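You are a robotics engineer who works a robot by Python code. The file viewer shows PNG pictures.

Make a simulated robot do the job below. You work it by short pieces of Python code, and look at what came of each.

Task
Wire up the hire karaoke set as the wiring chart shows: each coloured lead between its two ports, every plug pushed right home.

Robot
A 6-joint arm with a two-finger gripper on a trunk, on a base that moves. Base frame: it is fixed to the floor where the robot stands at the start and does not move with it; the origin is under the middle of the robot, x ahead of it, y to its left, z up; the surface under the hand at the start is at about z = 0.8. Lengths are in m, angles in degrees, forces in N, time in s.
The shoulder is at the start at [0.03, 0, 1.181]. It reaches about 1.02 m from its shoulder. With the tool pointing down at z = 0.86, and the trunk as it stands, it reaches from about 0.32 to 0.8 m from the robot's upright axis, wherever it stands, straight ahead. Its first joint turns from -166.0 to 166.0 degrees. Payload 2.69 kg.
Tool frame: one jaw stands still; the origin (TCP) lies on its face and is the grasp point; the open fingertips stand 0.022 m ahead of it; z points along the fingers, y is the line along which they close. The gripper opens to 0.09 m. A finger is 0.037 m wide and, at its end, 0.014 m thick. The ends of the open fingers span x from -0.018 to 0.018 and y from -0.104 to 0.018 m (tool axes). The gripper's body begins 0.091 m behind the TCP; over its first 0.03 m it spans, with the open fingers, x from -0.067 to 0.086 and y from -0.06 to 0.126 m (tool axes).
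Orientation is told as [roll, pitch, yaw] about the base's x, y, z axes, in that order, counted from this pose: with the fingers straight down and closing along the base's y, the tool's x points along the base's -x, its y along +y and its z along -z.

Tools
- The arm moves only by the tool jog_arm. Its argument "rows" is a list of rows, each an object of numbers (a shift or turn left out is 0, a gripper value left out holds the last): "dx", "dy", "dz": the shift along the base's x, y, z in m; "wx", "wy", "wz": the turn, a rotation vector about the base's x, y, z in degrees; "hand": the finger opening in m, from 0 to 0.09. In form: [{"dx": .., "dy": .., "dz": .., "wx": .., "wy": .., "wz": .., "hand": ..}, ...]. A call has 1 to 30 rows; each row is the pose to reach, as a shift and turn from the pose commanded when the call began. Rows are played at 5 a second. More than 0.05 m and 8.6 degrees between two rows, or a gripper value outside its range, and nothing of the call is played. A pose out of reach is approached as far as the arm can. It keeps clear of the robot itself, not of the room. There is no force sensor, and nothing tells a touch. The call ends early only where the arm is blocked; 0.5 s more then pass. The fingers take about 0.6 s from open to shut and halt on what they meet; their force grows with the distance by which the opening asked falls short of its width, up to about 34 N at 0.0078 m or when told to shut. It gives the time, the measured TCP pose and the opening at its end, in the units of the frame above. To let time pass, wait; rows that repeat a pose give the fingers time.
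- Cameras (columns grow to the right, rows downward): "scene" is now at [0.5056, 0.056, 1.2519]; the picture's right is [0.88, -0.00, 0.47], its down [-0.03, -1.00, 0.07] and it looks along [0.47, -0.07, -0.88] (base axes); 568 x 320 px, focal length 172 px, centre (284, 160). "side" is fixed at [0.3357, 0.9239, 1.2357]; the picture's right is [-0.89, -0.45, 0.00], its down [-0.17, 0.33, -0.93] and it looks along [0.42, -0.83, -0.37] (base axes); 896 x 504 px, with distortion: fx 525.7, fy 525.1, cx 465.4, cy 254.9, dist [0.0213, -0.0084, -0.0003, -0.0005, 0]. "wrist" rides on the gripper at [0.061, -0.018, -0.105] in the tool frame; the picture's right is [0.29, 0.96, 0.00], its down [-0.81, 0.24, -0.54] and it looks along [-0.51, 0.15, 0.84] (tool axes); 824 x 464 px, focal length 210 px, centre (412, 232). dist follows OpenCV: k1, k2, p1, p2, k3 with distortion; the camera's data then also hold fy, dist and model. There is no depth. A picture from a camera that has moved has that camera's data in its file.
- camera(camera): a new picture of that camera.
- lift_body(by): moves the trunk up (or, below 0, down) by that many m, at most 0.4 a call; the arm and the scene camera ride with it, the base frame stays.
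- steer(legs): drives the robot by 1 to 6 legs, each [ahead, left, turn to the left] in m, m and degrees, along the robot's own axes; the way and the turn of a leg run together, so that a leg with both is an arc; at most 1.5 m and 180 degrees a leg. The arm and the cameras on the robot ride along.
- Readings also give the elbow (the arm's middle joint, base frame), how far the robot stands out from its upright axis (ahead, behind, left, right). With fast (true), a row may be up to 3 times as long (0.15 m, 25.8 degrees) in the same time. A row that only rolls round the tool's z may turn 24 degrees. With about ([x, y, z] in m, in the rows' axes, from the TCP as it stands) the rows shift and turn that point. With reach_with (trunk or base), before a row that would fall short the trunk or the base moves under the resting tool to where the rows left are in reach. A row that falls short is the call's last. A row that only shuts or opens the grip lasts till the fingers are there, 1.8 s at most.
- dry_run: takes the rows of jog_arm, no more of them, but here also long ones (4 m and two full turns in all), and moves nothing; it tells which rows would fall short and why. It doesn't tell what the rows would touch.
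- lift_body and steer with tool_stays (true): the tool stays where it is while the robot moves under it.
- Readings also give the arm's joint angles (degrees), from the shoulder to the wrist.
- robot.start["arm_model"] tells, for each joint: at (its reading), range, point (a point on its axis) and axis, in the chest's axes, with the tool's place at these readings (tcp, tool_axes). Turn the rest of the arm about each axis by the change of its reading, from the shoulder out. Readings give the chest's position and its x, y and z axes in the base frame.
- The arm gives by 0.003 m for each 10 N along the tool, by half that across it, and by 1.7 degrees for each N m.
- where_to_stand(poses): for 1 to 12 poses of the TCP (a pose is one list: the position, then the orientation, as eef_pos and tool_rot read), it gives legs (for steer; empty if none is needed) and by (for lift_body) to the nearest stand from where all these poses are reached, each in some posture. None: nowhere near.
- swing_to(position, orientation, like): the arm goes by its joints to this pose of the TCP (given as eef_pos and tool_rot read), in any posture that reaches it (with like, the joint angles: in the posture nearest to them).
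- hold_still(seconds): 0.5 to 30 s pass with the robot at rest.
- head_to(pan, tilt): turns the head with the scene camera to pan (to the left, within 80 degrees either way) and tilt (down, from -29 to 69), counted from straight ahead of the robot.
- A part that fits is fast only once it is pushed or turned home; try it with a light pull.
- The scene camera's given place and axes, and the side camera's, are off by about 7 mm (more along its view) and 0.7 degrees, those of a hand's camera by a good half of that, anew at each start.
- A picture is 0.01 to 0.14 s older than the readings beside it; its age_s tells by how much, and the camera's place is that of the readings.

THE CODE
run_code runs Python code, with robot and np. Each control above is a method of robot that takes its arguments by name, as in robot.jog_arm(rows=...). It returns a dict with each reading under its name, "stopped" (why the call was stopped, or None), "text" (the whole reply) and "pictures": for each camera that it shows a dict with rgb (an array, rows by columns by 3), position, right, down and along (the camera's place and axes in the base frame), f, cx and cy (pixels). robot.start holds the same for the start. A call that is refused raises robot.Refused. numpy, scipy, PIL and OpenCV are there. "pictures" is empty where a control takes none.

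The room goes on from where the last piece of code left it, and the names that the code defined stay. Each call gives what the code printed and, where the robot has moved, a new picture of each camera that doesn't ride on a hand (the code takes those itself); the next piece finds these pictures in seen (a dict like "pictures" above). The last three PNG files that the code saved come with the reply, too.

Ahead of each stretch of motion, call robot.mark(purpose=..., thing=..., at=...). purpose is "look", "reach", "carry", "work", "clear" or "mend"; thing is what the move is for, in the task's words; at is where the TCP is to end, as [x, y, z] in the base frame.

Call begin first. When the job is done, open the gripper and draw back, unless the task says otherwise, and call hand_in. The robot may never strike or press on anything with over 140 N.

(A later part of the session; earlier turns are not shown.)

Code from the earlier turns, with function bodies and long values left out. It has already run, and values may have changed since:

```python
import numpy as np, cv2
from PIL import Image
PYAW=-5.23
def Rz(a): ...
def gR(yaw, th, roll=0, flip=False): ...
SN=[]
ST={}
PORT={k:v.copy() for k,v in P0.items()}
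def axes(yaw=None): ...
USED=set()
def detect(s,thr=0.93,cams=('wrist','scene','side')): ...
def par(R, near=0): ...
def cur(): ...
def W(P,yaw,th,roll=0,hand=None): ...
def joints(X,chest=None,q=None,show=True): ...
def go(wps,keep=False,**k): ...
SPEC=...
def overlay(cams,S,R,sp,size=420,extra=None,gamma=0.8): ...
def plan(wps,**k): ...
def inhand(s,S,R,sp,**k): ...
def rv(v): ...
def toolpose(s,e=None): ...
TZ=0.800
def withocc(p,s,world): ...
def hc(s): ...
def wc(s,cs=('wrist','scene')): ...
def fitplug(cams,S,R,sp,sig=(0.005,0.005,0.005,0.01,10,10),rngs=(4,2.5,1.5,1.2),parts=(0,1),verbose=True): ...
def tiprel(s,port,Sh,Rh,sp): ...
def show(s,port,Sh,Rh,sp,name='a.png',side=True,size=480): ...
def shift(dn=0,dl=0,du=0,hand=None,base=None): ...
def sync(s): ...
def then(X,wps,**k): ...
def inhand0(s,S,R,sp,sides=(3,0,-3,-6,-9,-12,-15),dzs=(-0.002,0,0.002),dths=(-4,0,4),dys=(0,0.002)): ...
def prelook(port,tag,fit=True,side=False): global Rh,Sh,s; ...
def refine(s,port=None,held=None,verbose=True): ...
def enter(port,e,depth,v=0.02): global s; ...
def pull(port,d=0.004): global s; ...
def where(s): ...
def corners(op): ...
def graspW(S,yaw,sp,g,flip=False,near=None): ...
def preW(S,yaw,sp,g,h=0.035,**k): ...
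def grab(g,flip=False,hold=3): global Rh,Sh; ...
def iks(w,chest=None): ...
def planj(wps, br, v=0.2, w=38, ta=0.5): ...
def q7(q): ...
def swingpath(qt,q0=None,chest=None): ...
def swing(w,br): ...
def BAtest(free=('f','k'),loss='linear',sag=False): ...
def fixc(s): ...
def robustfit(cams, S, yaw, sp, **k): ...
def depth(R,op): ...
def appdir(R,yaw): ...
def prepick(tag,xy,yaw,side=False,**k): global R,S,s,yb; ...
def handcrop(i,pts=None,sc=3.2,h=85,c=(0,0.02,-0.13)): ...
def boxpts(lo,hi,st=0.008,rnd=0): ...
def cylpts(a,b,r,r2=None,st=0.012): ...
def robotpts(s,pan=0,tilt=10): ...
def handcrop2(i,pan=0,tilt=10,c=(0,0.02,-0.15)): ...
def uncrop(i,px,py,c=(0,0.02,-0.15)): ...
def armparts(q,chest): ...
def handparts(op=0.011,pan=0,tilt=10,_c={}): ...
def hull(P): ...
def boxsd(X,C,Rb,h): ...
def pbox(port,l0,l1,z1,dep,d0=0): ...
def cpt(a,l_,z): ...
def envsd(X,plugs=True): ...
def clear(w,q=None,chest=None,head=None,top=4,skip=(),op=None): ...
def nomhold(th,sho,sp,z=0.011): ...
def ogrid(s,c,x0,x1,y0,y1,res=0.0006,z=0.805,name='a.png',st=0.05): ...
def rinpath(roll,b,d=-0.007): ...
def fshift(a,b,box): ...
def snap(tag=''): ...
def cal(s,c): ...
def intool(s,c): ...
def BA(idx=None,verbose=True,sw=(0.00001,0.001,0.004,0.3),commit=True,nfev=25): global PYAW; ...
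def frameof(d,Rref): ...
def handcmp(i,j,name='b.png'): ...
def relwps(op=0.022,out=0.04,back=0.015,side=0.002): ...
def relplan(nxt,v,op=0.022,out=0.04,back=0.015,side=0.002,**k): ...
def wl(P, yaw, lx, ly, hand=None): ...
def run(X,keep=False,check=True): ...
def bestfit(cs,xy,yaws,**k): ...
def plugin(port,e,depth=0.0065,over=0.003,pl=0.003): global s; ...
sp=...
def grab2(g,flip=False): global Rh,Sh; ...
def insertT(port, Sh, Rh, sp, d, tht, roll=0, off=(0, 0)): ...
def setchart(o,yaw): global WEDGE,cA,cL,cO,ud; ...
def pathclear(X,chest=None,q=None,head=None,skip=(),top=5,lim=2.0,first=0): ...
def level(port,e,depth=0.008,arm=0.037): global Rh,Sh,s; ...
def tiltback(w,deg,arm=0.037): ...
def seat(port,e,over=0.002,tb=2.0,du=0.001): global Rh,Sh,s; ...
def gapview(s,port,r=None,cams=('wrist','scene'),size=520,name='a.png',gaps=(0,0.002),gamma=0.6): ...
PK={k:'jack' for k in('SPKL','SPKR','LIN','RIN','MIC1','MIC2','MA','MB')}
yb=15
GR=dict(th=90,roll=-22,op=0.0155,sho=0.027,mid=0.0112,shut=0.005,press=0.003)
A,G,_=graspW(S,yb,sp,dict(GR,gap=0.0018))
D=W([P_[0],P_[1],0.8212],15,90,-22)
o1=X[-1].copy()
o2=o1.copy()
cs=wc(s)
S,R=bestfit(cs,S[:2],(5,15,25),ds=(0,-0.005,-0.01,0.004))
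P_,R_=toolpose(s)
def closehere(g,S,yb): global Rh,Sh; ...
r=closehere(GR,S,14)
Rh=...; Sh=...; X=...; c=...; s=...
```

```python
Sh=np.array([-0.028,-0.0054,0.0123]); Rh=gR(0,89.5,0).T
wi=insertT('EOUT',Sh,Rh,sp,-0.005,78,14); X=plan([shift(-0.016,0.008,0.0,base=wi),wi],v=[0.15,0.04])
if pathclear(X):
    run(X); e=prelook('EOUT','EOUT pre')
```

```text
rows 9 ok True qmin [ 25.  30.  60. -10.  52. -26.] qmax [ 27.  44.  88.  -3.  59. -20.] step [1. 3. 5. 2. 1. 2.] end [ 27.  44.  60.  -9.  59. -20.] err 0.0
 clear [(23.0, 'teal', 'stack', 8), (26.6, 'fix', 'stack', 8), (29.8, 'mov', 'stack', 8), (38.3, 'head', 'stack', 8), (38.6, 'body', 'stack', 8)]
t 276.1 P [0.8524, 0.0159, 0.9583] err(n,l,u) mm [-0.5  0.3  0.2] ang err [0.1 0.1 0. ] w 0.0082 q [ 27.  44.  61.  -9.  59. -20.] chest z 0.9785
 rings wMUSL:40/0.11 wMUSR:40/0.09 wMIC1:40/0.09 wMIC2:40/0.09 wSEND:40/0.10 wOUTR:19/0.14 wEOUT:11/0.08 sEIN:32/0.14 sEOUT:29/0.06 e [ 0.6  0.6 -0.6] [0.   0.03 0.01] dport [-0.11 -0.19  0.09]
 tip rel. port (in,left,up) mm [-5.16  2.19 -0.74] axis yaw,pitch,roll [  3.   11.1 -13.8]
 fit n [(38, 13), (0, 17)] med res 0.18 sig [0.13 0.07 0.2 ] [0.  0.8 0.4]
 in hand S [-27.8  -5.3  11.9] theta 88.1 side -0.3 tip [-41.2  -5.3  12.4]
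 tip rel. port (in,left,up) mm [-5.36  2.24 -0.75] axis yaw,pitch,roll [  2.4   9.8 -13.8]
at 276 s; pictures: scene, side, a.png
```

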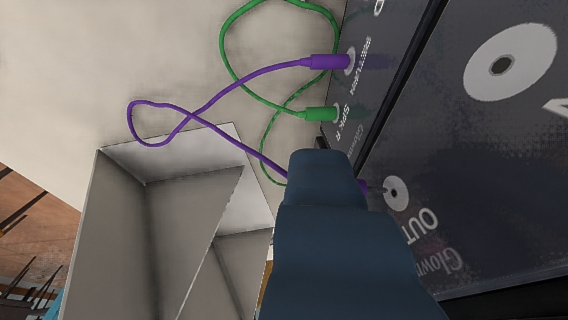

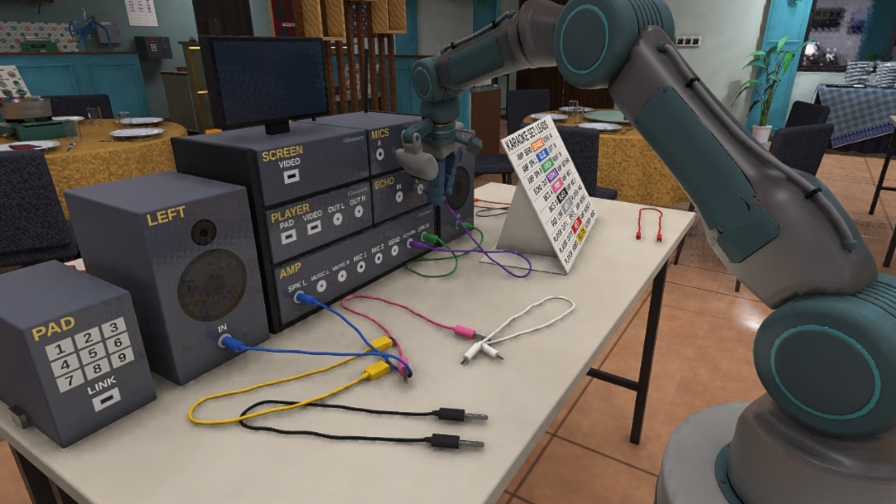

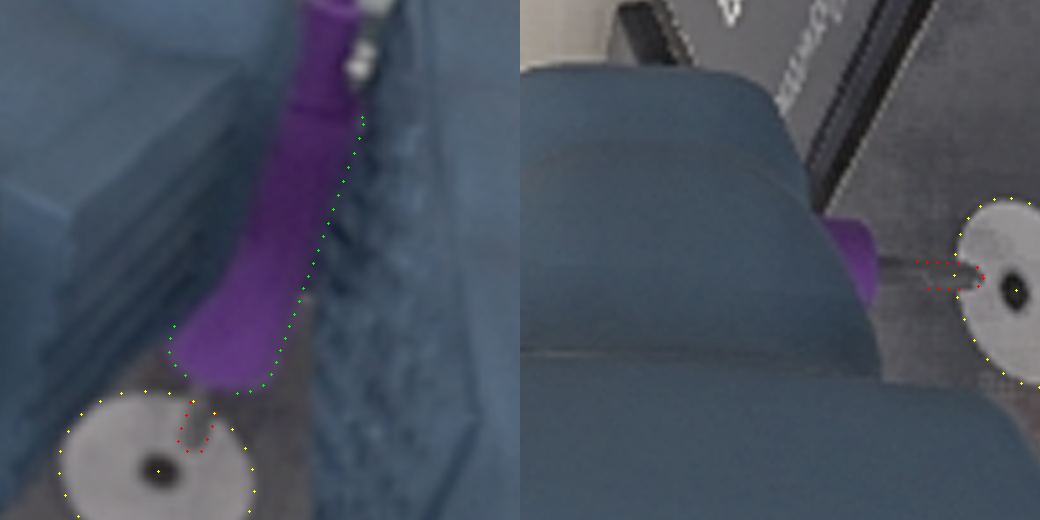

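```python
def rcain(port,e,depth=0.0045):
    global s
    robot.mark(purpose='work',thing='plug into '+port,at=[float(v) for v in cur()[0][:3]+axes()[0]*(sp['Lp']-e[0])])
    e2=enter(port,e+[0,0,-0.0001],depth,v=0.015); a,b=inhand(s,Sh,Rh,sp,rngs=(2,1.5,1.2),parts=(0,),sig=(0.002,0.001,0.001,0.01,2,2),verbose=False)
    slip=-(a-Sh)@Rh[:,0]; print(' slip mm %.1f'%(slip*1000)); show(s,port,Sh,Rh,sp,side=False,size=420,name='c.png')
    if e2[0]-max(slip,0)<0.0012 or np.hypot(*e2[1:])>0.0016: print('NOT IN?'); return None,e2
    return rcarest(port,e2)
def rcarest(port,e2):
    e3=level(port,e2)
    if e3[0]<0.0045: print('LEVEL?'); show(s,port,Sh,Rh,sp,side=False,size=420,name='a.png'); return None,e3
    e4=seat(port,e3,over=0.0005); lag=(ST['cmd'][0]-toolpose(s)[0])@axes()[0]; g1=gapview(s,port,name=None,size=420)
    if e4[0]<0.0105: print('NOT HOME?'); Image.fromarray(g1).save('a.png'); return None,e4
    e5=pull(port,lag+0.004); print(' pulled, moved mm %.1f'%((e5[0]-e4[0])*1000)); Image.fromarray(np.vstack([g1,gapview(s,port,name=None,size=420)])).save('a.png'); return e5[0]-e4[0]>-0.0012,e5
print(rcain('EOUT',e))
```

```text
t 277.6 P [0.861, 0.0152, 0.9581] err(n,l,u) mm [-1.2  2.4 -1.1] ang err [ 0.3  0.2 -0.1] w 0.0076 q [ 27.  46.  58.  -9.  61. -21.] chest z 0.9784
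 tip rel. port (in,left,up) mm [2.25 0.2  0.54] axis yaw,pitch,roll [  2.5   9.5 -13.7]
 in hand S [-26.9  -5.1  11.8] theta 88.3 side -0.0 tip [-40.3  -5.1  12.2]
 slip mm 0.9
t 279.0 P [0.8659, 0.0156, 0.9652] err(n,l,u) mm [-2.1  1.8  0.4] ang err [ 0.2  0.3 -0.2] w 0.0073 q [ 27.  46.  55.  -9.  62. -20.] chest z 0.9785
 fit n [(36, 0), (0, 0)] med res 0.17 sig [1.27 0.32 1.07] [0.  2.5 0.7]
 in hand S [-25.8  -5.3  15.8] theta 79.0 side 0.5 tip [-39.   -5.2  18.4]
 tip rel. port (in,left,up) mm [ 5.75  0.81 -0.88] axis yaw,pitch,roll [  1.    0.3 -13.6]
t 280.0 P [0.8717, 0.0155, 0.9655] err(n,l,u) mm [-4.1  2.3 -0.1] ang err [ 0.3  1.1 -0.3] w 0.0073 q [ 27.  47.  55.  -8.  62. -21.] chest z 0.9798
 fit n [(26, 0), (0, 0)] med res 0.13 sig [1.27 0.29 1.08] [0.  1.8 0.7]
 in hand S [-25.   -5.6  17.4] theta 75.5 side -0.6 tip [-37.9  -5.8  20.8]
 tip rel. port (in,left,up) mm [11.09 -0.03 -0.57] axis yaw,pitch,roll [ -0.4  -1.6 -13.4]
 pressing by mm 5.5 [(6.9, 'teal', 'stack'), (9.0, 'fix', 'stack'), (12.1, 'mov', 'stack')]
t 281.2 P [0.8692, 0.0166, 0.9654] err(n,l,u) mm [ 2.8  3.2 -0.2] ang err [ 0.2 -0.5 -0. ] w 0.0073 q [ 27.  44.  58.  -8.  58. -21.] chest z 0.9783
 tip rel. port (in,left,up) mm [10.8   1.19  1.47] axis yaw,pitch,roll [ -0.2  -0.3 -13.8]
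 pulled, moved mm -0.3
(np.True_, array([0.0108, 0.0012, 0.0015]))
at 281 s; pictures: scene, side, c.png, a.png
```

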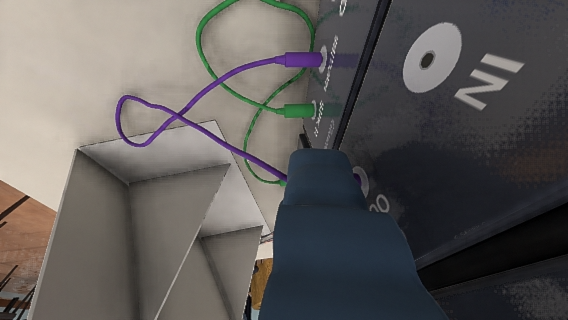

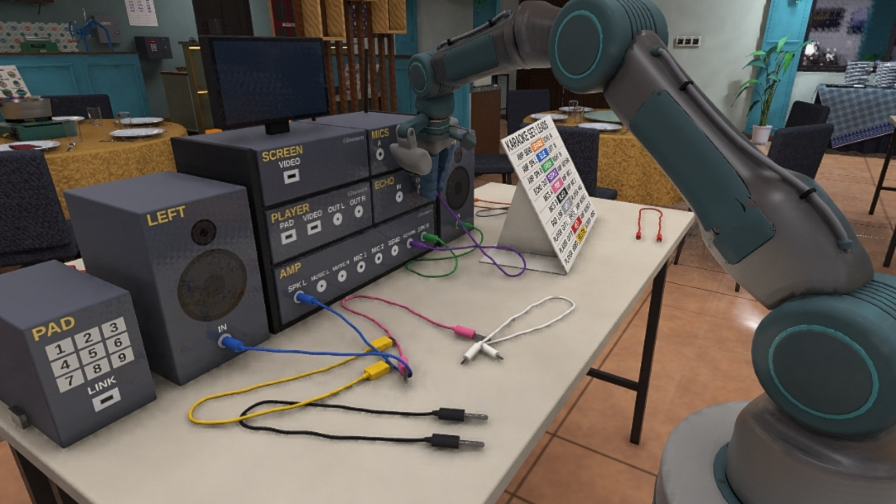

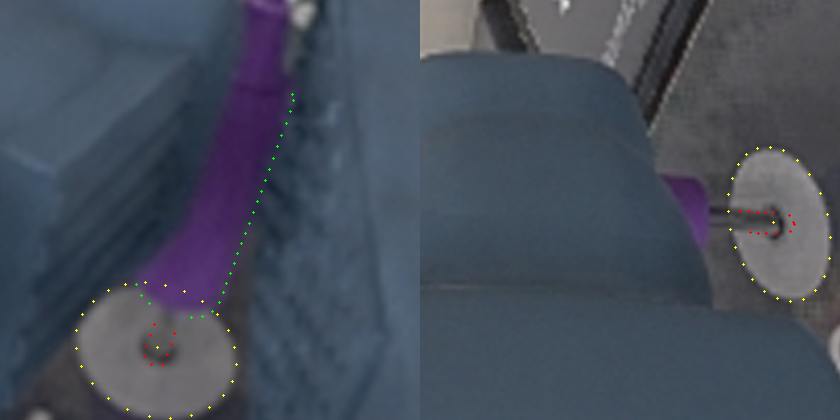

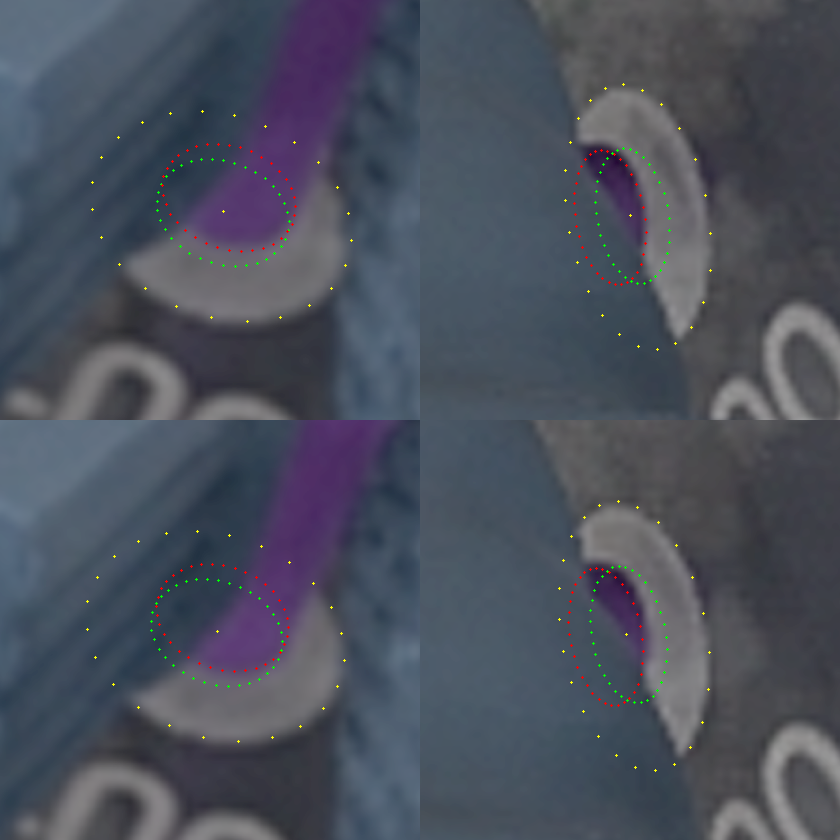

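```python
USED.add('EOUT')
ims=[np.hstack([gapview(SN[i],k,cams=('scene',),name=None,size=480,gaps=(0,0.002),gamma=0.8) for i in(-4,-3,-1)]) for k in('RET','SPKR')]; Image.fromarray(np.vstack(ims)).save('a.png'); print([SN[i]['tag'] for i in (-4,-3,-1)])
```

```text
['EOUT in', 'EOUT level', 'EOUT pull']
at 281 s; pictures: a.png
```

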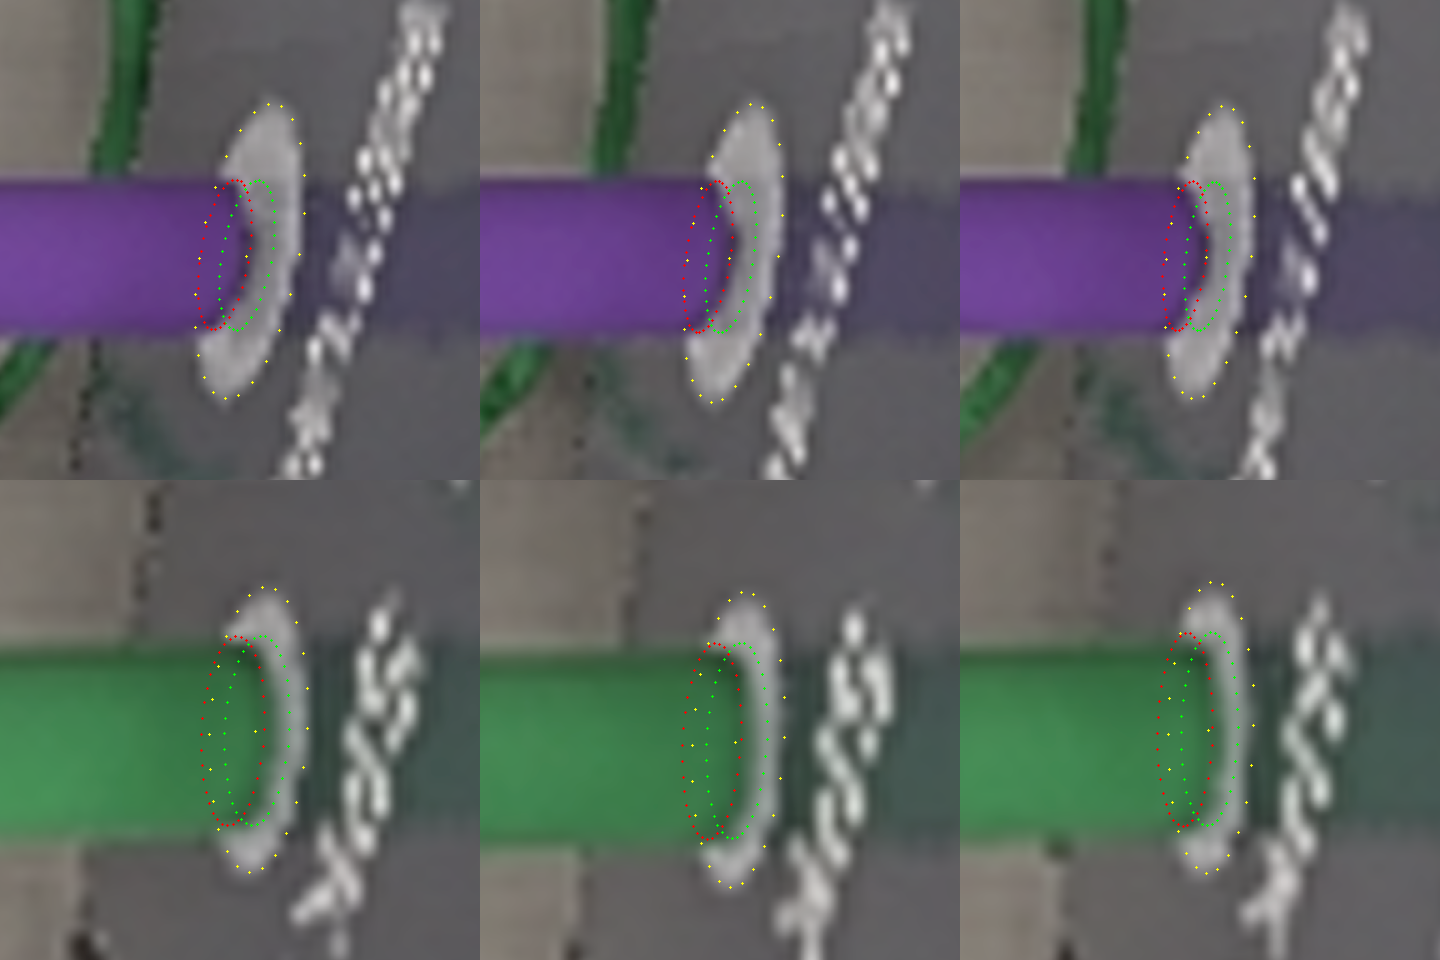

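```python
robot.mark(purpose='work',thing='purple plug into ECHO OUT',at=[0.872,0.0155,0.9655])
go([tiltback(shift(0.004+0.0085,0,0),1.0)],v=0.025,ta=0.3,keep=True); s=snap('EOUT push2'); refine(s,None,(Sh,Rh,sp),verbose=False); tiprel(s,'EOUT',Sh,Rh,sp)
print((ST['cmd'][0]-toolpose(s)[0])@axes()[0]*1000,clear(np.r_[toolpose(s)[0],par(toolpose(s)[1]),0.008],top=3))
Image.fromarray(np.vstack([gapview(SN[-3],'EOUT',name=None,size=480),gapview(s,'EOUT',name=None,size=480)])).save('a.png')
```

```text
t 282.4 P [0.8741, 0.0161, 0.969] err(n,l,u) mm [-4.6  3.2  3.5] ang err [ 0.2  0.8 -0.1] w 0.0048 q [ 27.  46.  55.  -8.  60. -21.] chest z 0.9786
 tip rel. port (in,left,up) mm [14.38  1.14  2.67] axis yaw,pitch,roll [ -0.4  -0.3 -13.6]
5.245511871801344 [(-4.4, 'mov', 'EOUT'), (-1.9, 'fix', 'EOUT'), (5.6, 'fix', 'stack')]
at 282 s; pictures: scene, side, a.png
```

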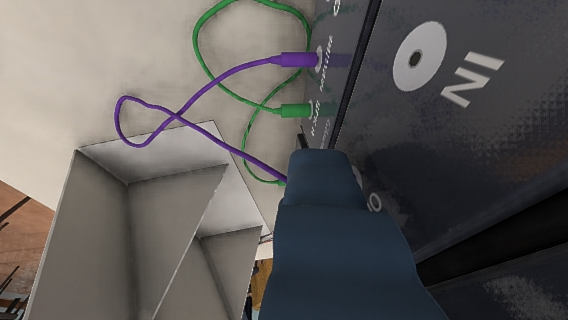

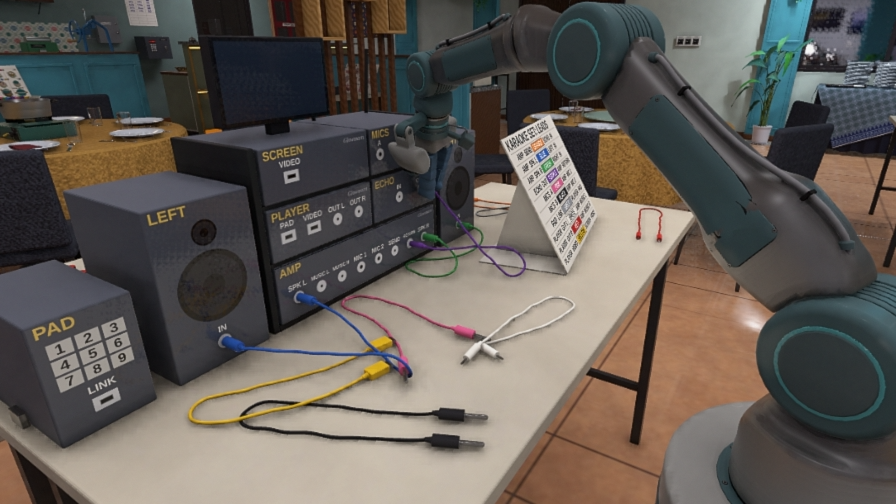

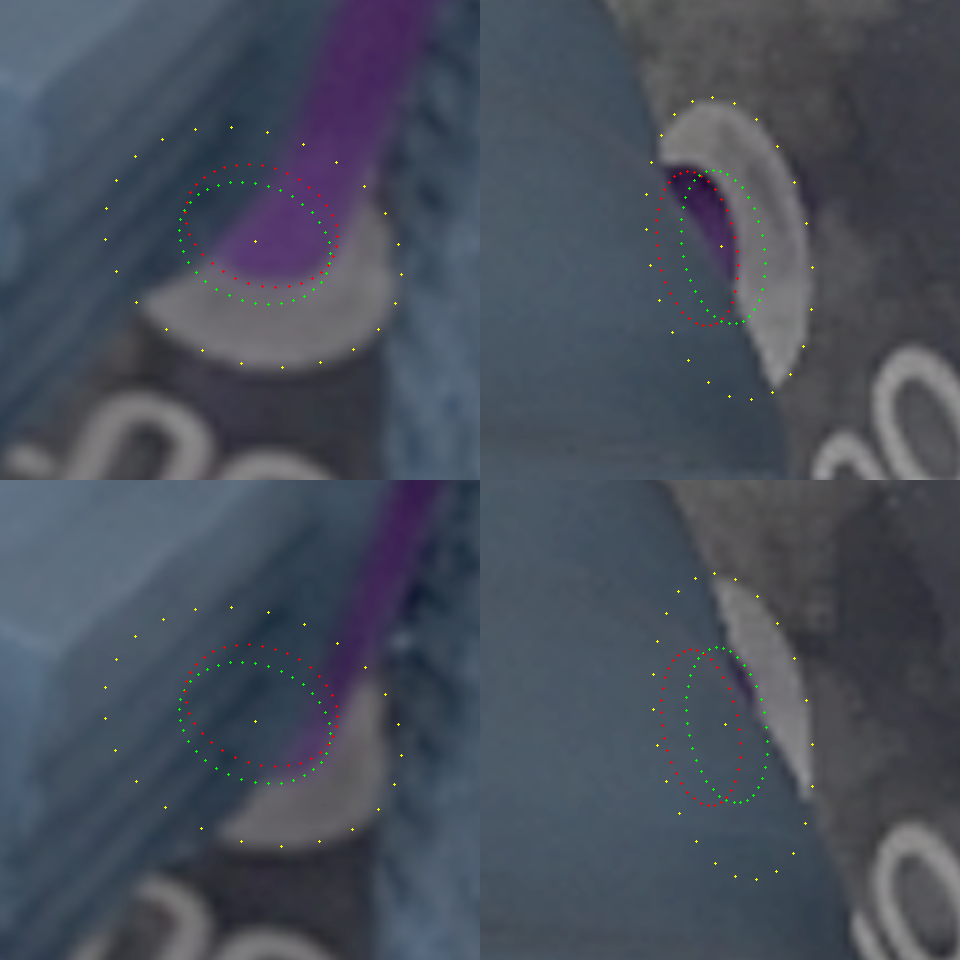

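```python
import inspect
s=snap('EOUT firm again'); where(s)
gapview(s,'EOUT',name='a.png')
Image.fromarray(s['scene']['rgb']).resize((1136,640)).save('b.png')
Image.fromarray(s['side']['rgb']).save('c.png')
```

```text
 tool [0.8738 0.0165 0.969 ] cmd [0.8784 0.0125 0.9655] par [-5.1 75.9 13.8] w 0.0048
at 282 s; pictures: a.png, b.png, c.png
```

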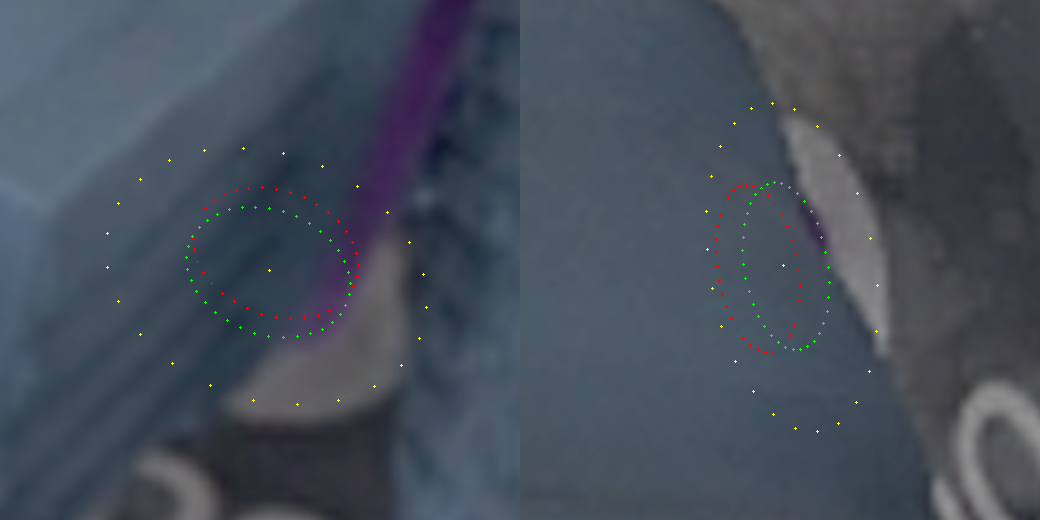

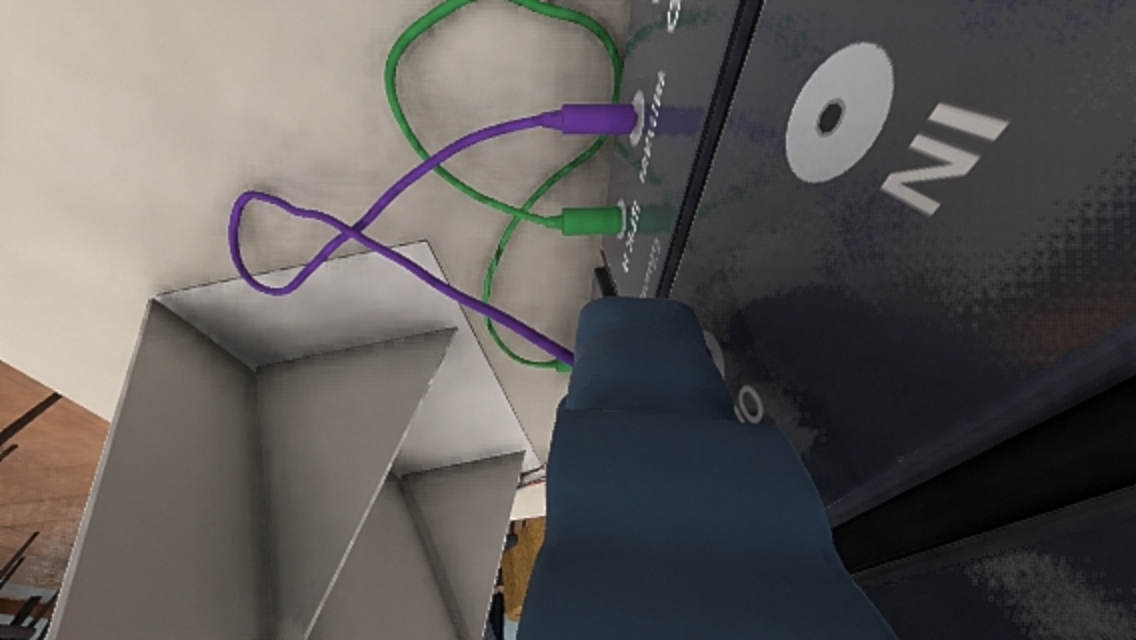

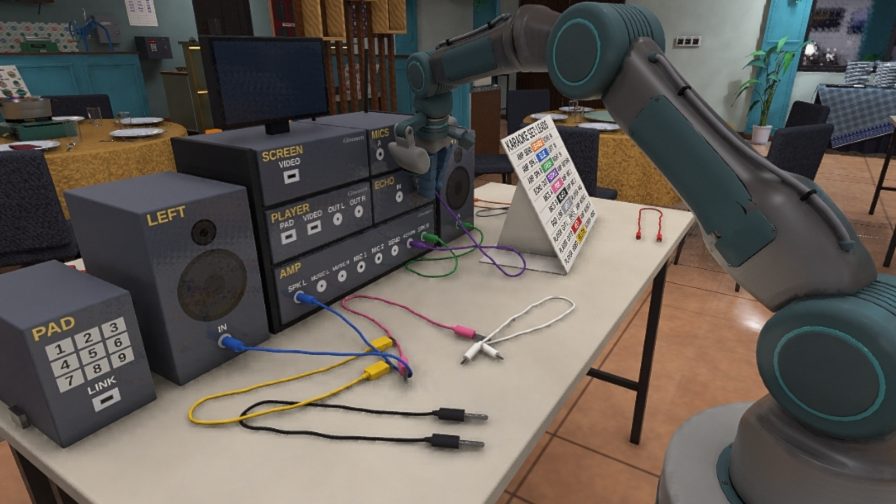

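```python
c=cur()[0]; print(c.round(4))
X=relplan([],v=[],op=0.02,out=0.045,back=0.012)
print(X.round(3)); 
ok=pathclear(X,first=3)
for x in X: print(clear(x,top=3))
```

```text
[ 0.8784  0.0125  0.9655 -5.3093 75.1425 14.0135  0.0015]
[[ 0.878  0.013  0.966 -5.309 75.143 14.013  0.02 ]
 [ 0.879  0.013  0.965 -5.309 75.143 14.013  0.02 ]
 [ 0.878  0.013  0.968 -5.309 75.143 14.013  0.02 ]
 [ 0.877  0.016  0.976 -5.309 75.143 14.013  0.02 ]
 [ 0.873  0.022  0.991 -5.309 75.143 14.013  0.02 ]
 [ 0.869  0.026  1.004 -5.309 75.143 14.013  0.02 ]
 [ 0.868  0.027  1.008 -5.309 75.143 14.013  0.02 ]]
rows 7 ok True qmin [ 26.  44.  54.  -8.  60. -21.] qmax [ 27.  48.  55.  -8.  63. -21.] step [0. 1. 2. 0. 1. 0.] end [ 26.  44.  55.  -8.  63. -21.] err 0.0
 clear [(-2.6, 'fix', 'EOUT', 3), (2.1, 'fix', 'stack', 3), (4.5, 'teal', 'stack', 3), (5.6, 'mov', 'stack', 3), (8.5, 'mov', 'EOUT', 3)]
 TOO NEAR [(('fix', 'EOUT'), (-2.6, 3))]
[(-4.7, 'fix', 'EOUT'), (0.1, 'fix', 'stack'), (2.4, 'teal', 'stack')]
[(-3.7, 'fix', 'EOUT'), (0.1, 'fix', 'stack'), (2.4, 'teal', 'stack')]
[(-4.4, 'fix', 'EOUT'), (0.4, 'fix', 'stack'), (2.8, 'teal', 'stack')]
[(-2.6, 'fix', 'EOUT'), (2.1, 'fix', 'stack'), (4.5, 'teal', 'stack')]
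[(6.5, 'fix', 'stack'), (6.7, 'fix', 'EOUT'), (8.8, 'teal', 'stack')]
[(10.5, 'fix', 'stack'), (14.0, 'mov', 'stack'), (14.0, 'teal', 'stack')]
[(12.1, 'fix', 'stack'), (15.5, 'mov', 'stack'), (17.7, 'teal', 'stack')]
at 282 s; pictures: none, as the robot has not moved
```

```python
def relplan2(nxt,v,op=0.022,out=0.04,back=0.015,side=0.002,**k):
    # release from the measured pose (snapshot s), rows relative to the pose last commanded
    c0=ST['cmd']; P_,R_=toolpose(s); ST['cmd']=(P_,R_)
    try: X=relplan(nxt,v,op,out,back,side,**k)
    finally: ST['cmd']=c0
    return X
X=relplan2([],v=[],op=0.02,out=0.045,back=0.012)
for x in X: print(x[:3].round(4),clear(x,top=3))
robot.mark(purpose='clear',thing='purple lead, plug in ECHO OUT',at=[float(v) for v in X[-1][:3]])
if joints(X)[0]:
    run(X); s=snap('EOUT released'); detect(s,0.94); refine(s); where(s)
    g=[gapview(s,p,name=None,size=420) for p in('EOUT','RET','SPKR')]
    Image.fromarray(np.vstack(g)).save('a.png'); Image.fromarray(s['wrist']['rgb']).save('b.png')
```

```text
[0.8738 0.0165 0.969 ] [(-2.0, 'fix', 'EOUT'), (5.2, 'fix', 'stack'), (5.4, 'mov', 'EOUT')]
[0.8739 0.0175 0.9688] [(-1.0, 'fix', 'EOUT'), (4.4, 'mov', 'EOUT'), (5.2, 'fix', 'stack')]
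[0.8736 0.0174 0.9711] [(-1.7, 'fix', 'EOUT'), (5.4, 'mov', 'EOUT'), (5.5, 'fix', 'stack')]
[0.8721 0.0204 0.9792] [(0.2, 'fix', 'EOUT'), (7.3, 'fix', 'stack'), (8.0, 'teal', 'stack')]
[0.8683 0.0257 0.9946] [(11.6, 'fix', 'stack'), (11.8, 'fix', 'EOUT'), (12.5, 'teal', 'stack')]
[0.8646 0.0297 1.0073] [(15.6, 'fix', 'stack'), (18.8, 'mov', 'stack'), (18.8, 'teal', 'stack')]
[0.8632 0.0312 1.012 ] [(17.2, 'fix', 'stack'), (20.4, 'mov', 'stack'), (22.7, 'teal', 'stack')]
rows 7 ok True qmin [ 26.  43.  54.  -8.  60. -21.] qmax [ 27.  47.  55.  -8.  64. -21.] step [0. 1. 1. 0. 1. 0.] end [ 26.  43.  55.  -8.  64. -21.] err 0.0
t 284.1 P [0.8621, 0.0324, 1.0133] err(n,l,u) mm [-1.2  1.1  1.3] ang err [-0.   0.3  0.1] w 0.0202 q [ 26.  42.  57.  -8.  63. -20.] chest z 0.9784
 rings wMUSL:40/0.08 wMUSR:40/0.11 wMIC1:40/0.10 wMIC2:40/0.08 wSEND:40/0.08 wPPAD:21/0.19 wPVID:42/0.34 wOUTL:40/0.07 wOUTR:40/0.06 wMA:16/0.07 sSEND:20/0.20 sEIN:40/0.12 e [ 0.3  0.1 -0.7] [ 0.   -0.03 -0.04] dport [0. 0. 0.]
 tool [0.8617 0.033  1.0127] cmd None par [-5.2 76.  13.8] w 0.0202
at 284 s; pictures: scene, side, a.png, b.png
```

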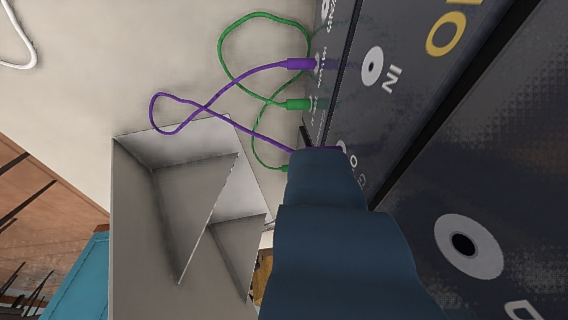

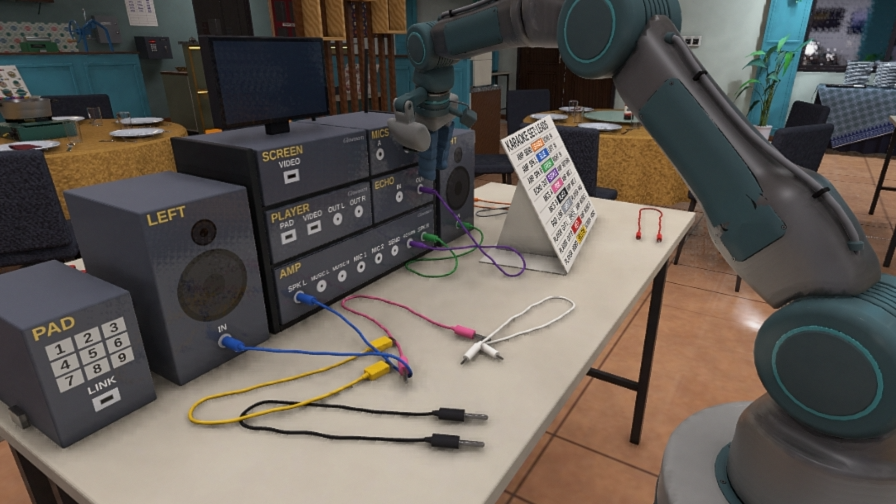

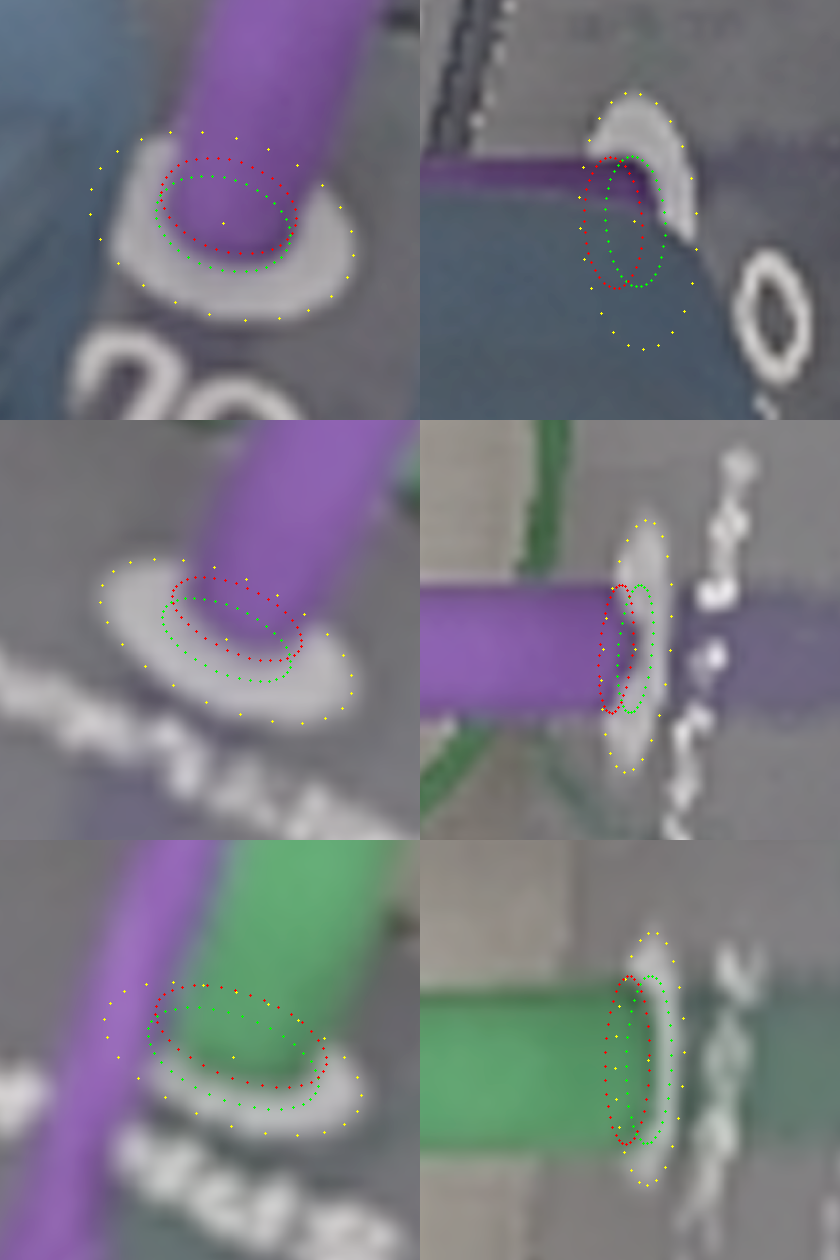

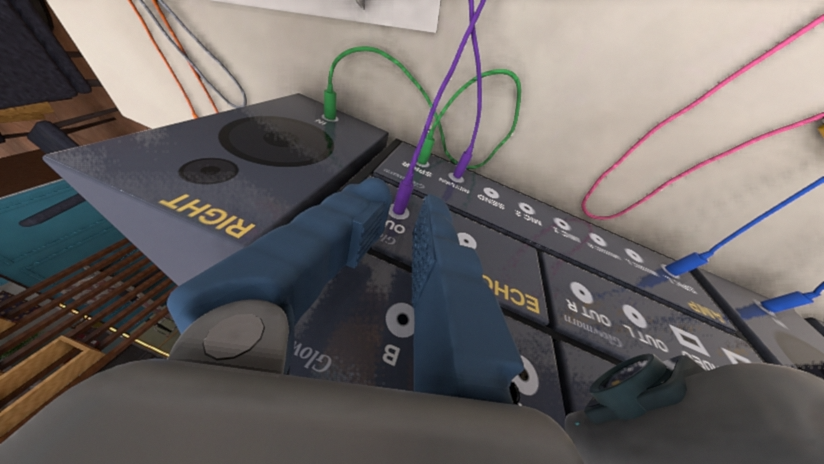

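```python
def portgrip(port,th,roll,sho,zd,gap=0.0005,op=0.02,g0=0.0015):
    # tool pose for holding a seated plug: TCP sho behind the shoulder, plug axis zd ahead of the TCP along the fingers
    n,l,u=axes(); q=SPEC[PK[port]]; R=gR(PYAW,th,roll); z=R[:,2]-n*(R[:,2]@n); z/=np.linalg.norm(z)
    r=q['r'] if 'r' in q else q['w']*abs(R[:,1]@l)+q['h']*abs(R[:,1]@u)
    P=PORT[port]-n*(g0+sho)-R[:,2]*zd+R[:,1]*(r+gap); return W(P,PYAW,th,roll,op)
def gapfit(s,port,cams=('wrist','scene'),g0=0.001,verbose=True):
    n,l,u=axes(); q=SPEC[PK[port]]; out=[]
    for c in cams:
        p=withocc(cal(s,c),s,True); S_,R_=fitplug([p],PORT[port]-n*g0,Rz(PYAW),q,sig=(0.003,0.0003,0.0003,0.01,1,1),rngs=(2,1.5,1.2),parts=(0,),verbose=False); out.append(round(float((PORT[port]-S_)@n*1000),2))
    if verbose: print(' gap',port,dict(zip(cams,out)))
    return out
for p in ('EOUT','RET','SPKR','RIN','SPKL','LIN'):
    try: gapfit(s,p)
    except Exception as e: print(p,e)
for port in ('RET','SPKR'):
    res=[]
    for th in (45,52,60,68,76):
        for roll in (15,20,25,30,35,40,45):
            w=portgrip(port,th,roll,0.022,0.003,op=2*SPEC[PK[port]]['r']+0.008); qs=[z for z in iks(w) if z[4]>0]
            if not qs: continue
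            c=clear(w,qs[0],top=3,skip=(port,)); res.append((c[0][0],th,roll,c,qs[0].round(0)))
    res.sort(key=lambda z:-z[0]); print(port)
    for r_ in res[:10]: print(r_)
```

```text
gap EOUT {'wrist': 0.71, 'scene': 1.0}
 gap RET {'wrist': 2.77, 'scene': 2.73}
 gap SPKR {'wrist': 1.21, 'scene': 1.31}
 gap RIN {'wrist': 0.82, 'scene': 0.93}
 gap SPKL {'wrist': 0.81, 'scene': 1.0}
 gap LIN {'wrist': 2.51, 'scene': 1.0}
RET
(2.1, 76, 15, [(2.1, 'fix', 'stack'), (2.6, 'teal', 'stack'), (3.8, 'mov', 'SPKR')], array([ 23.,  49.,  68., -13.,  45., -12.]))
(2.1, 76, 20, [(2.1, 'fix', 'stack'), (2.6, 'teal', 'stack'), (4.6, 'mov', 'SPKR')], array([ 21.,  49.,  70., -22.,  43.,  -5.]))
(2.1, 76, 25, [(2.1, 'fix', 'stack'), (2.6, 'teal', 'stack'), (4.7, 'mov', 'SPKR')], array([ 20.,  49.,  72., -30.,  42.,   1.]))
(2.1, 76, 30, [(2.1, 'fix', 'stack'), (2.6, 'teal', 'stack'), (5.5, 'mov', 'stack')], array([ 18.,  49.,  74., -39.,  42.,   9.]))
(2.1, 76, 35, [(2.1, 'fix', 'stack'), (2.6, 'teal', 'stack'), (5.5, 'mov', 'stack')], array([ 17.,  49.,  75., -47.,  42.,  16.]))
(2.1, 76, 40, [(2.1, 'fix', 'stack'), (2.6, 'teal', 'stack'), (5.5, 'mov', 'stack')], array([ 16.,  50.,  76., -55.,  44.,  22.]))
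(2.1, 76, 45, [(2.1, 'fix', 'stack'), (2.6, 'teal', 'stack'), (5.5, 'mov', 'stack')], array([ 14.,  50.,  77., -63.,  46.,  28.]))
(0.5, 68, 15, [(0.5, 'fix', 'stack'), (3.4, 'mov', 'SPKR'), (4.9, 'mov', 'stack')], array([ 24.,  46.,  77., -11.,  32., -14.]))
(0.5, 68, 20, [(0.5, 'fix', 'stack'), (4.3, 'mov', 'SPKR'), (4.9, 'mov', 'stack')], array([ 23.,  45.,  79., -22.,  30.,  -5.]))
(0.5, 68, 25, [(0.5, 'fix', 'stack'), (4.2, 'mov', 'SPKR'), (4.9, 'mov', 'stack')], array([ 21.,  45.,  81., -34.,  29.,   5.]))
SPKR
(-1.4, 52, 15, [(-1.4, 'fix', 'stack'), (0.9, 'teal', 'EOUT'), (1.3, 'body', 'EOUT')], array([ 31.,  44.,  86.,  28.,  11., -57.]))
(-1.4, 52, 20, [(-1.4, 'fix', 'stack'), (-0.5, 'body', 'EOUT'), (4.4, 'mov', 'stack')], array([ 30.,  44.,  88.,   6.,   6., -37.]))
(-1.4, 52, 30, [(-1.4, 'body', 'EOUT'), (-1.4, 'fix', 'stack'), (3.3, 'fix', 'RET')], array([ 27.,  44.,  91., -99.,   8.,  63.]))
(-1.6, 45, 15, [(-1.6, 'fix', 'stack'), (1.9, 'teal', 'EOUT'), (4.7, 'mov', 'stack')], array([  32.,   44.,   91.,   94.,    9., -123.]))
(-1.6, 45, 20, [(-1.6, 'fix', 'stack'), (4.7, 'mov', 'stack'), (7.1, 'fix', 'RET')], array([  31.,   43.,   92.,  125.,    7., -157.]))
(-1.6, 45, 35, [(-1.6, 'fix', 'stack'), (1.1, 'fix', 'RET'), (4.7, 'mov', 'stack')], array([  28.,   44.,   96., -157.,   15.,  117.]))
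(-1.6, 45, 40, [(-1.6, 'fix', 'RET'), (-1.6, 'fix', 'stack'), (4.7, 'mov', 'stack')], array([  27.,   44.,   97., -152.,   20.,  110.]))
(-1.6, 52, 25, [(-1.6, 'body', 'EOUT'), (-1.4, 'fix', 'stack'), (4.4, 'mov', 'stack')], array([ 28.,  44.,  89., -56.,   4.,  22.]))
(-1.7, 52, 40, [(-1.7, 'fix', 'RET'), (-1.4, 'fix', 'stack'), (4.4, 'mov', 'stack')], array([  25.,   45.,   93., -119.,   18.,   79.]))
(-1.7, 60, 40, [(-1.7, 'fix', 'RET'), (-0.7, 'fix', 'stack'), (3.6, 'body', 'EOUT')], array([ 23.,  46.,  88., -85.,  22.,  47.]))
at 284 s; pictures: none, as the robot has not moved
```

```python
sp=SPEC['rca']; sync(s)
G=portgrip('RET',76,30,0.026,0.003,gap=0.0025,op=0.02,g0=0.0027); Rg=gR(*G[3:6]); n,l,u=axes()
zup=-(Rg[:,2]-n*(Rg[:,2]@n)); zup/=np.linalg.norm(zup)
A=G.copy(); A[:3]+=zup*0.034
B=G.copy(); B[:3]+=zup*0.075-n*0.006
M=W([0.862,0.075,0.985],PYAW,76,24,0.02)
X=plan([M,B,A],v=[0.14,0.14,0.09])
ok=pathclear(X,top=6)
print(G.round(4),clear(G,top=5,skip=('RET',)))
if ok:
    robot.mark(purpose='reach',thing='purple plug in AMP RETURN',at=[float(v) for v in G[:3]])
    ST['cmd']=None; run(X); s=snap('RET regrip pre'); detect(s,0.94); refine(s); where(s); gapfit(s,'RET'); gapfit(s,'SPKR'); gapfit(s,'EOUT')
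    Image.fromarray(np.vstack([gapview(s,p,name=None,size=420) for p in('RET','SPKR')])).save('a.png'); Image.fromarray(s['wrist']['rgb']).save('b.png')
```

```text
rows 10 ok True qmin [ 16.  39.  57. -38.  44. -20.] qmax [26. 46. 76. -8. 63.  8.] step [3. 2. 5. 6. 4. 6.] end [ 17.  46.  75. -38.  44.   8.] err 0.0
 clear [(7.3, 'fix', 'stack', 9), (7.7, 'fix', 'RET', 9), (7.8, 'teal', 'stack', 9), (10.7, 'mov', 'stack', 9), (17.6, 'mov', 'RET', 9), (21.0, 'mov', 'EOUT', 3)]
[ 0.8757  0.0582  0.8465 -5.4367 76.     30.      0.02  ] [(6.5, 'mov', 'SPKR'), (7.3, 'fix', 'stack'), (7.8, 'teal', 'stack'), (10.7, 'mov', 'stack'), (18.1, 'fix', 'table')]
t 286.6 P [0.8783, 0.0749, 0.8746] err(n,l,u) mm [ 1.  -0.2 -1.4] ang err [ 0.2 -0.1  0. ] w 0.0202 q [ 17.  45.  76. -38.  43.   9.] chest z 0.9784
 rings wMIC1:40/0.14 wMIC2:40/0.10 sSEND:40/0.19 e [0.6 0.  0.1] [-0.06 -0.    0.05] dport [0. 0. 0.]
 tool [0.8781 0.0756 0.8751] cmd None par [-5.3 75.8 30. ] w 0.0202
 gap RET {'wrist': 2.36, 'scene': 1.0}
 gap SPKR {'wrist': 1.44, 'scene': 1.0}
 gap EOUT {'wrist': 2.9, 'scene': 1.0}
at 287 s; pictures: scene, side, a.png, b.png
```

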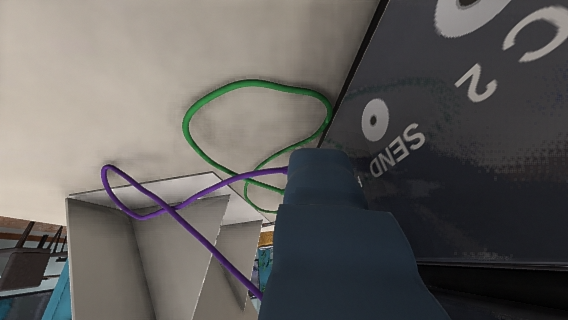

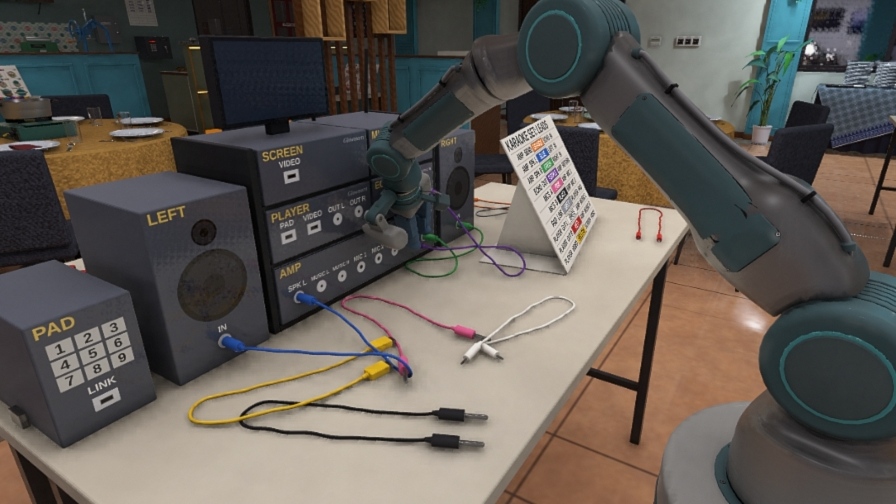

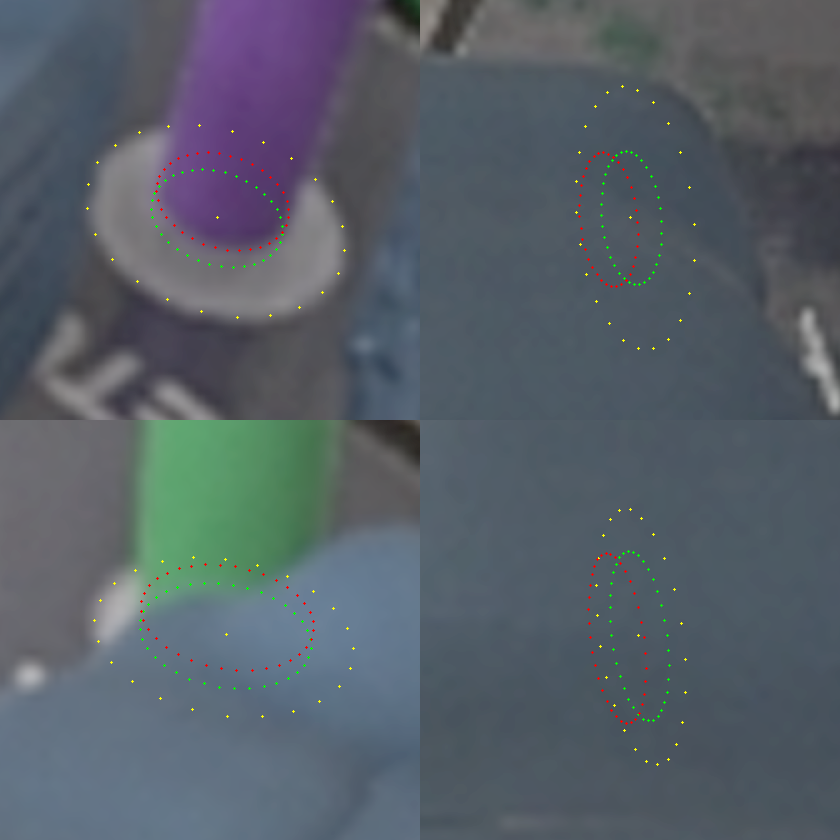

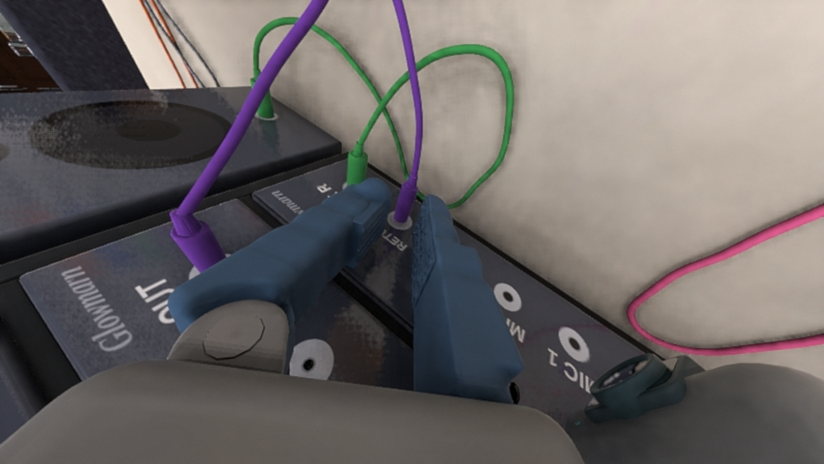

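```python
sync(s)
G0=portgrip('RET',76,30,0.026,0.004,gap=0.0025,op=0.02,g0=0.0024); G1=portgrip('RET',76,30,0.026,0.004,gap=-0.0005,op=0.003,g0=0.0024)
X=plan([G0],v=0.07,ta=0.3); X=np.vstack([X,[G0*0.5+G1*0.5,G1,G1]]); X[-3,6]=0.012
print(pathclear(X,skip=('RET',)))
run(X,keep=True); s=snap('RET regrip'); refine(s,verbose=False); where(s); gapfit(s,'RET',g0=0.002); P_a=toolpose(s)[0]; ga=gapview(s,'RET',name=None,size=380)
robot.mark(purpose='work',thing='push purple plug home in AMP RETURN',at=[float(v) for v in cur()[0][:3]+n*0.002])
go([shift(0.005)],v=0.025,ta=0.2,keep=True); s=snap('RET push5'); refine(s,verbose=False); where(s); gapfit(s,'RET',g0=0.001); print('moved',(toolpose(s)[0]-P_a)@n*1000,'lag',(ST['cmd'][0]-toolpose(s)[0])@n*1000)
Image.fromarray(np.vstack([ga,gapview(s,'RET',name=None,size=380)])).save('a.png'); handcmp(len(SN)-2,len(SN)-1)
```

```text
rows 7 ok True qmin [ 17.  45.  75. -39.  41.   9.] qmax [ 19.  48.  76. -38.  43.   9.] step [1. 1. 1. 0. 1. 0.] end [ 19.  48.  75. -39.  41.   9.] err 0.0
 clear [(6.6, 'fix', 'stack', 0), (7.3, 'mov', 'SPKR', 3), (7.6, 'teal', 'stack', 0), (9.9, 'mov', 'stack', 0), (19.0, 'fix', 'table', 3)]
True
t 288.0 P [0.8748, 0.0558, 0.848] err(n,l,u) mm [-0.8 -0.4 -0.8] ang err [-0.4  0.  -0.1] w 0.0106 q [ 19.  48.  76. -39.  41.   9.] chest z 0.9784
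 tool [0.8752 0.057  0.8488] cmd [0.8756 0.0561 0.8488] par [-5.8 75.9 29.8] w 0.0106
 gap RET {'wrist': 2.21, 'scene': 2.0}
t 288.8 P [0.877, 0.0567, 0.8498] err(n,l,u) mm [-3.6  0.7  1. ] ang err [-0.3  0.2 -0.1] w 0.0106 q [ 19.  48.  75. -38.  42.   9.] chest z 0.9776
 tool [0.8766 0.0566 0.849 ] cmd [0.8806 0.0556 0.8488] par [-5.7 76.3 29.8] w 0.0106
 gap RET {'wrist': 0.55, 'scene': 1.0}
moved 1.4856787394648892 lag 3.994341710516324
at 289 s; pictures: scene, side, a.png, b.png
```

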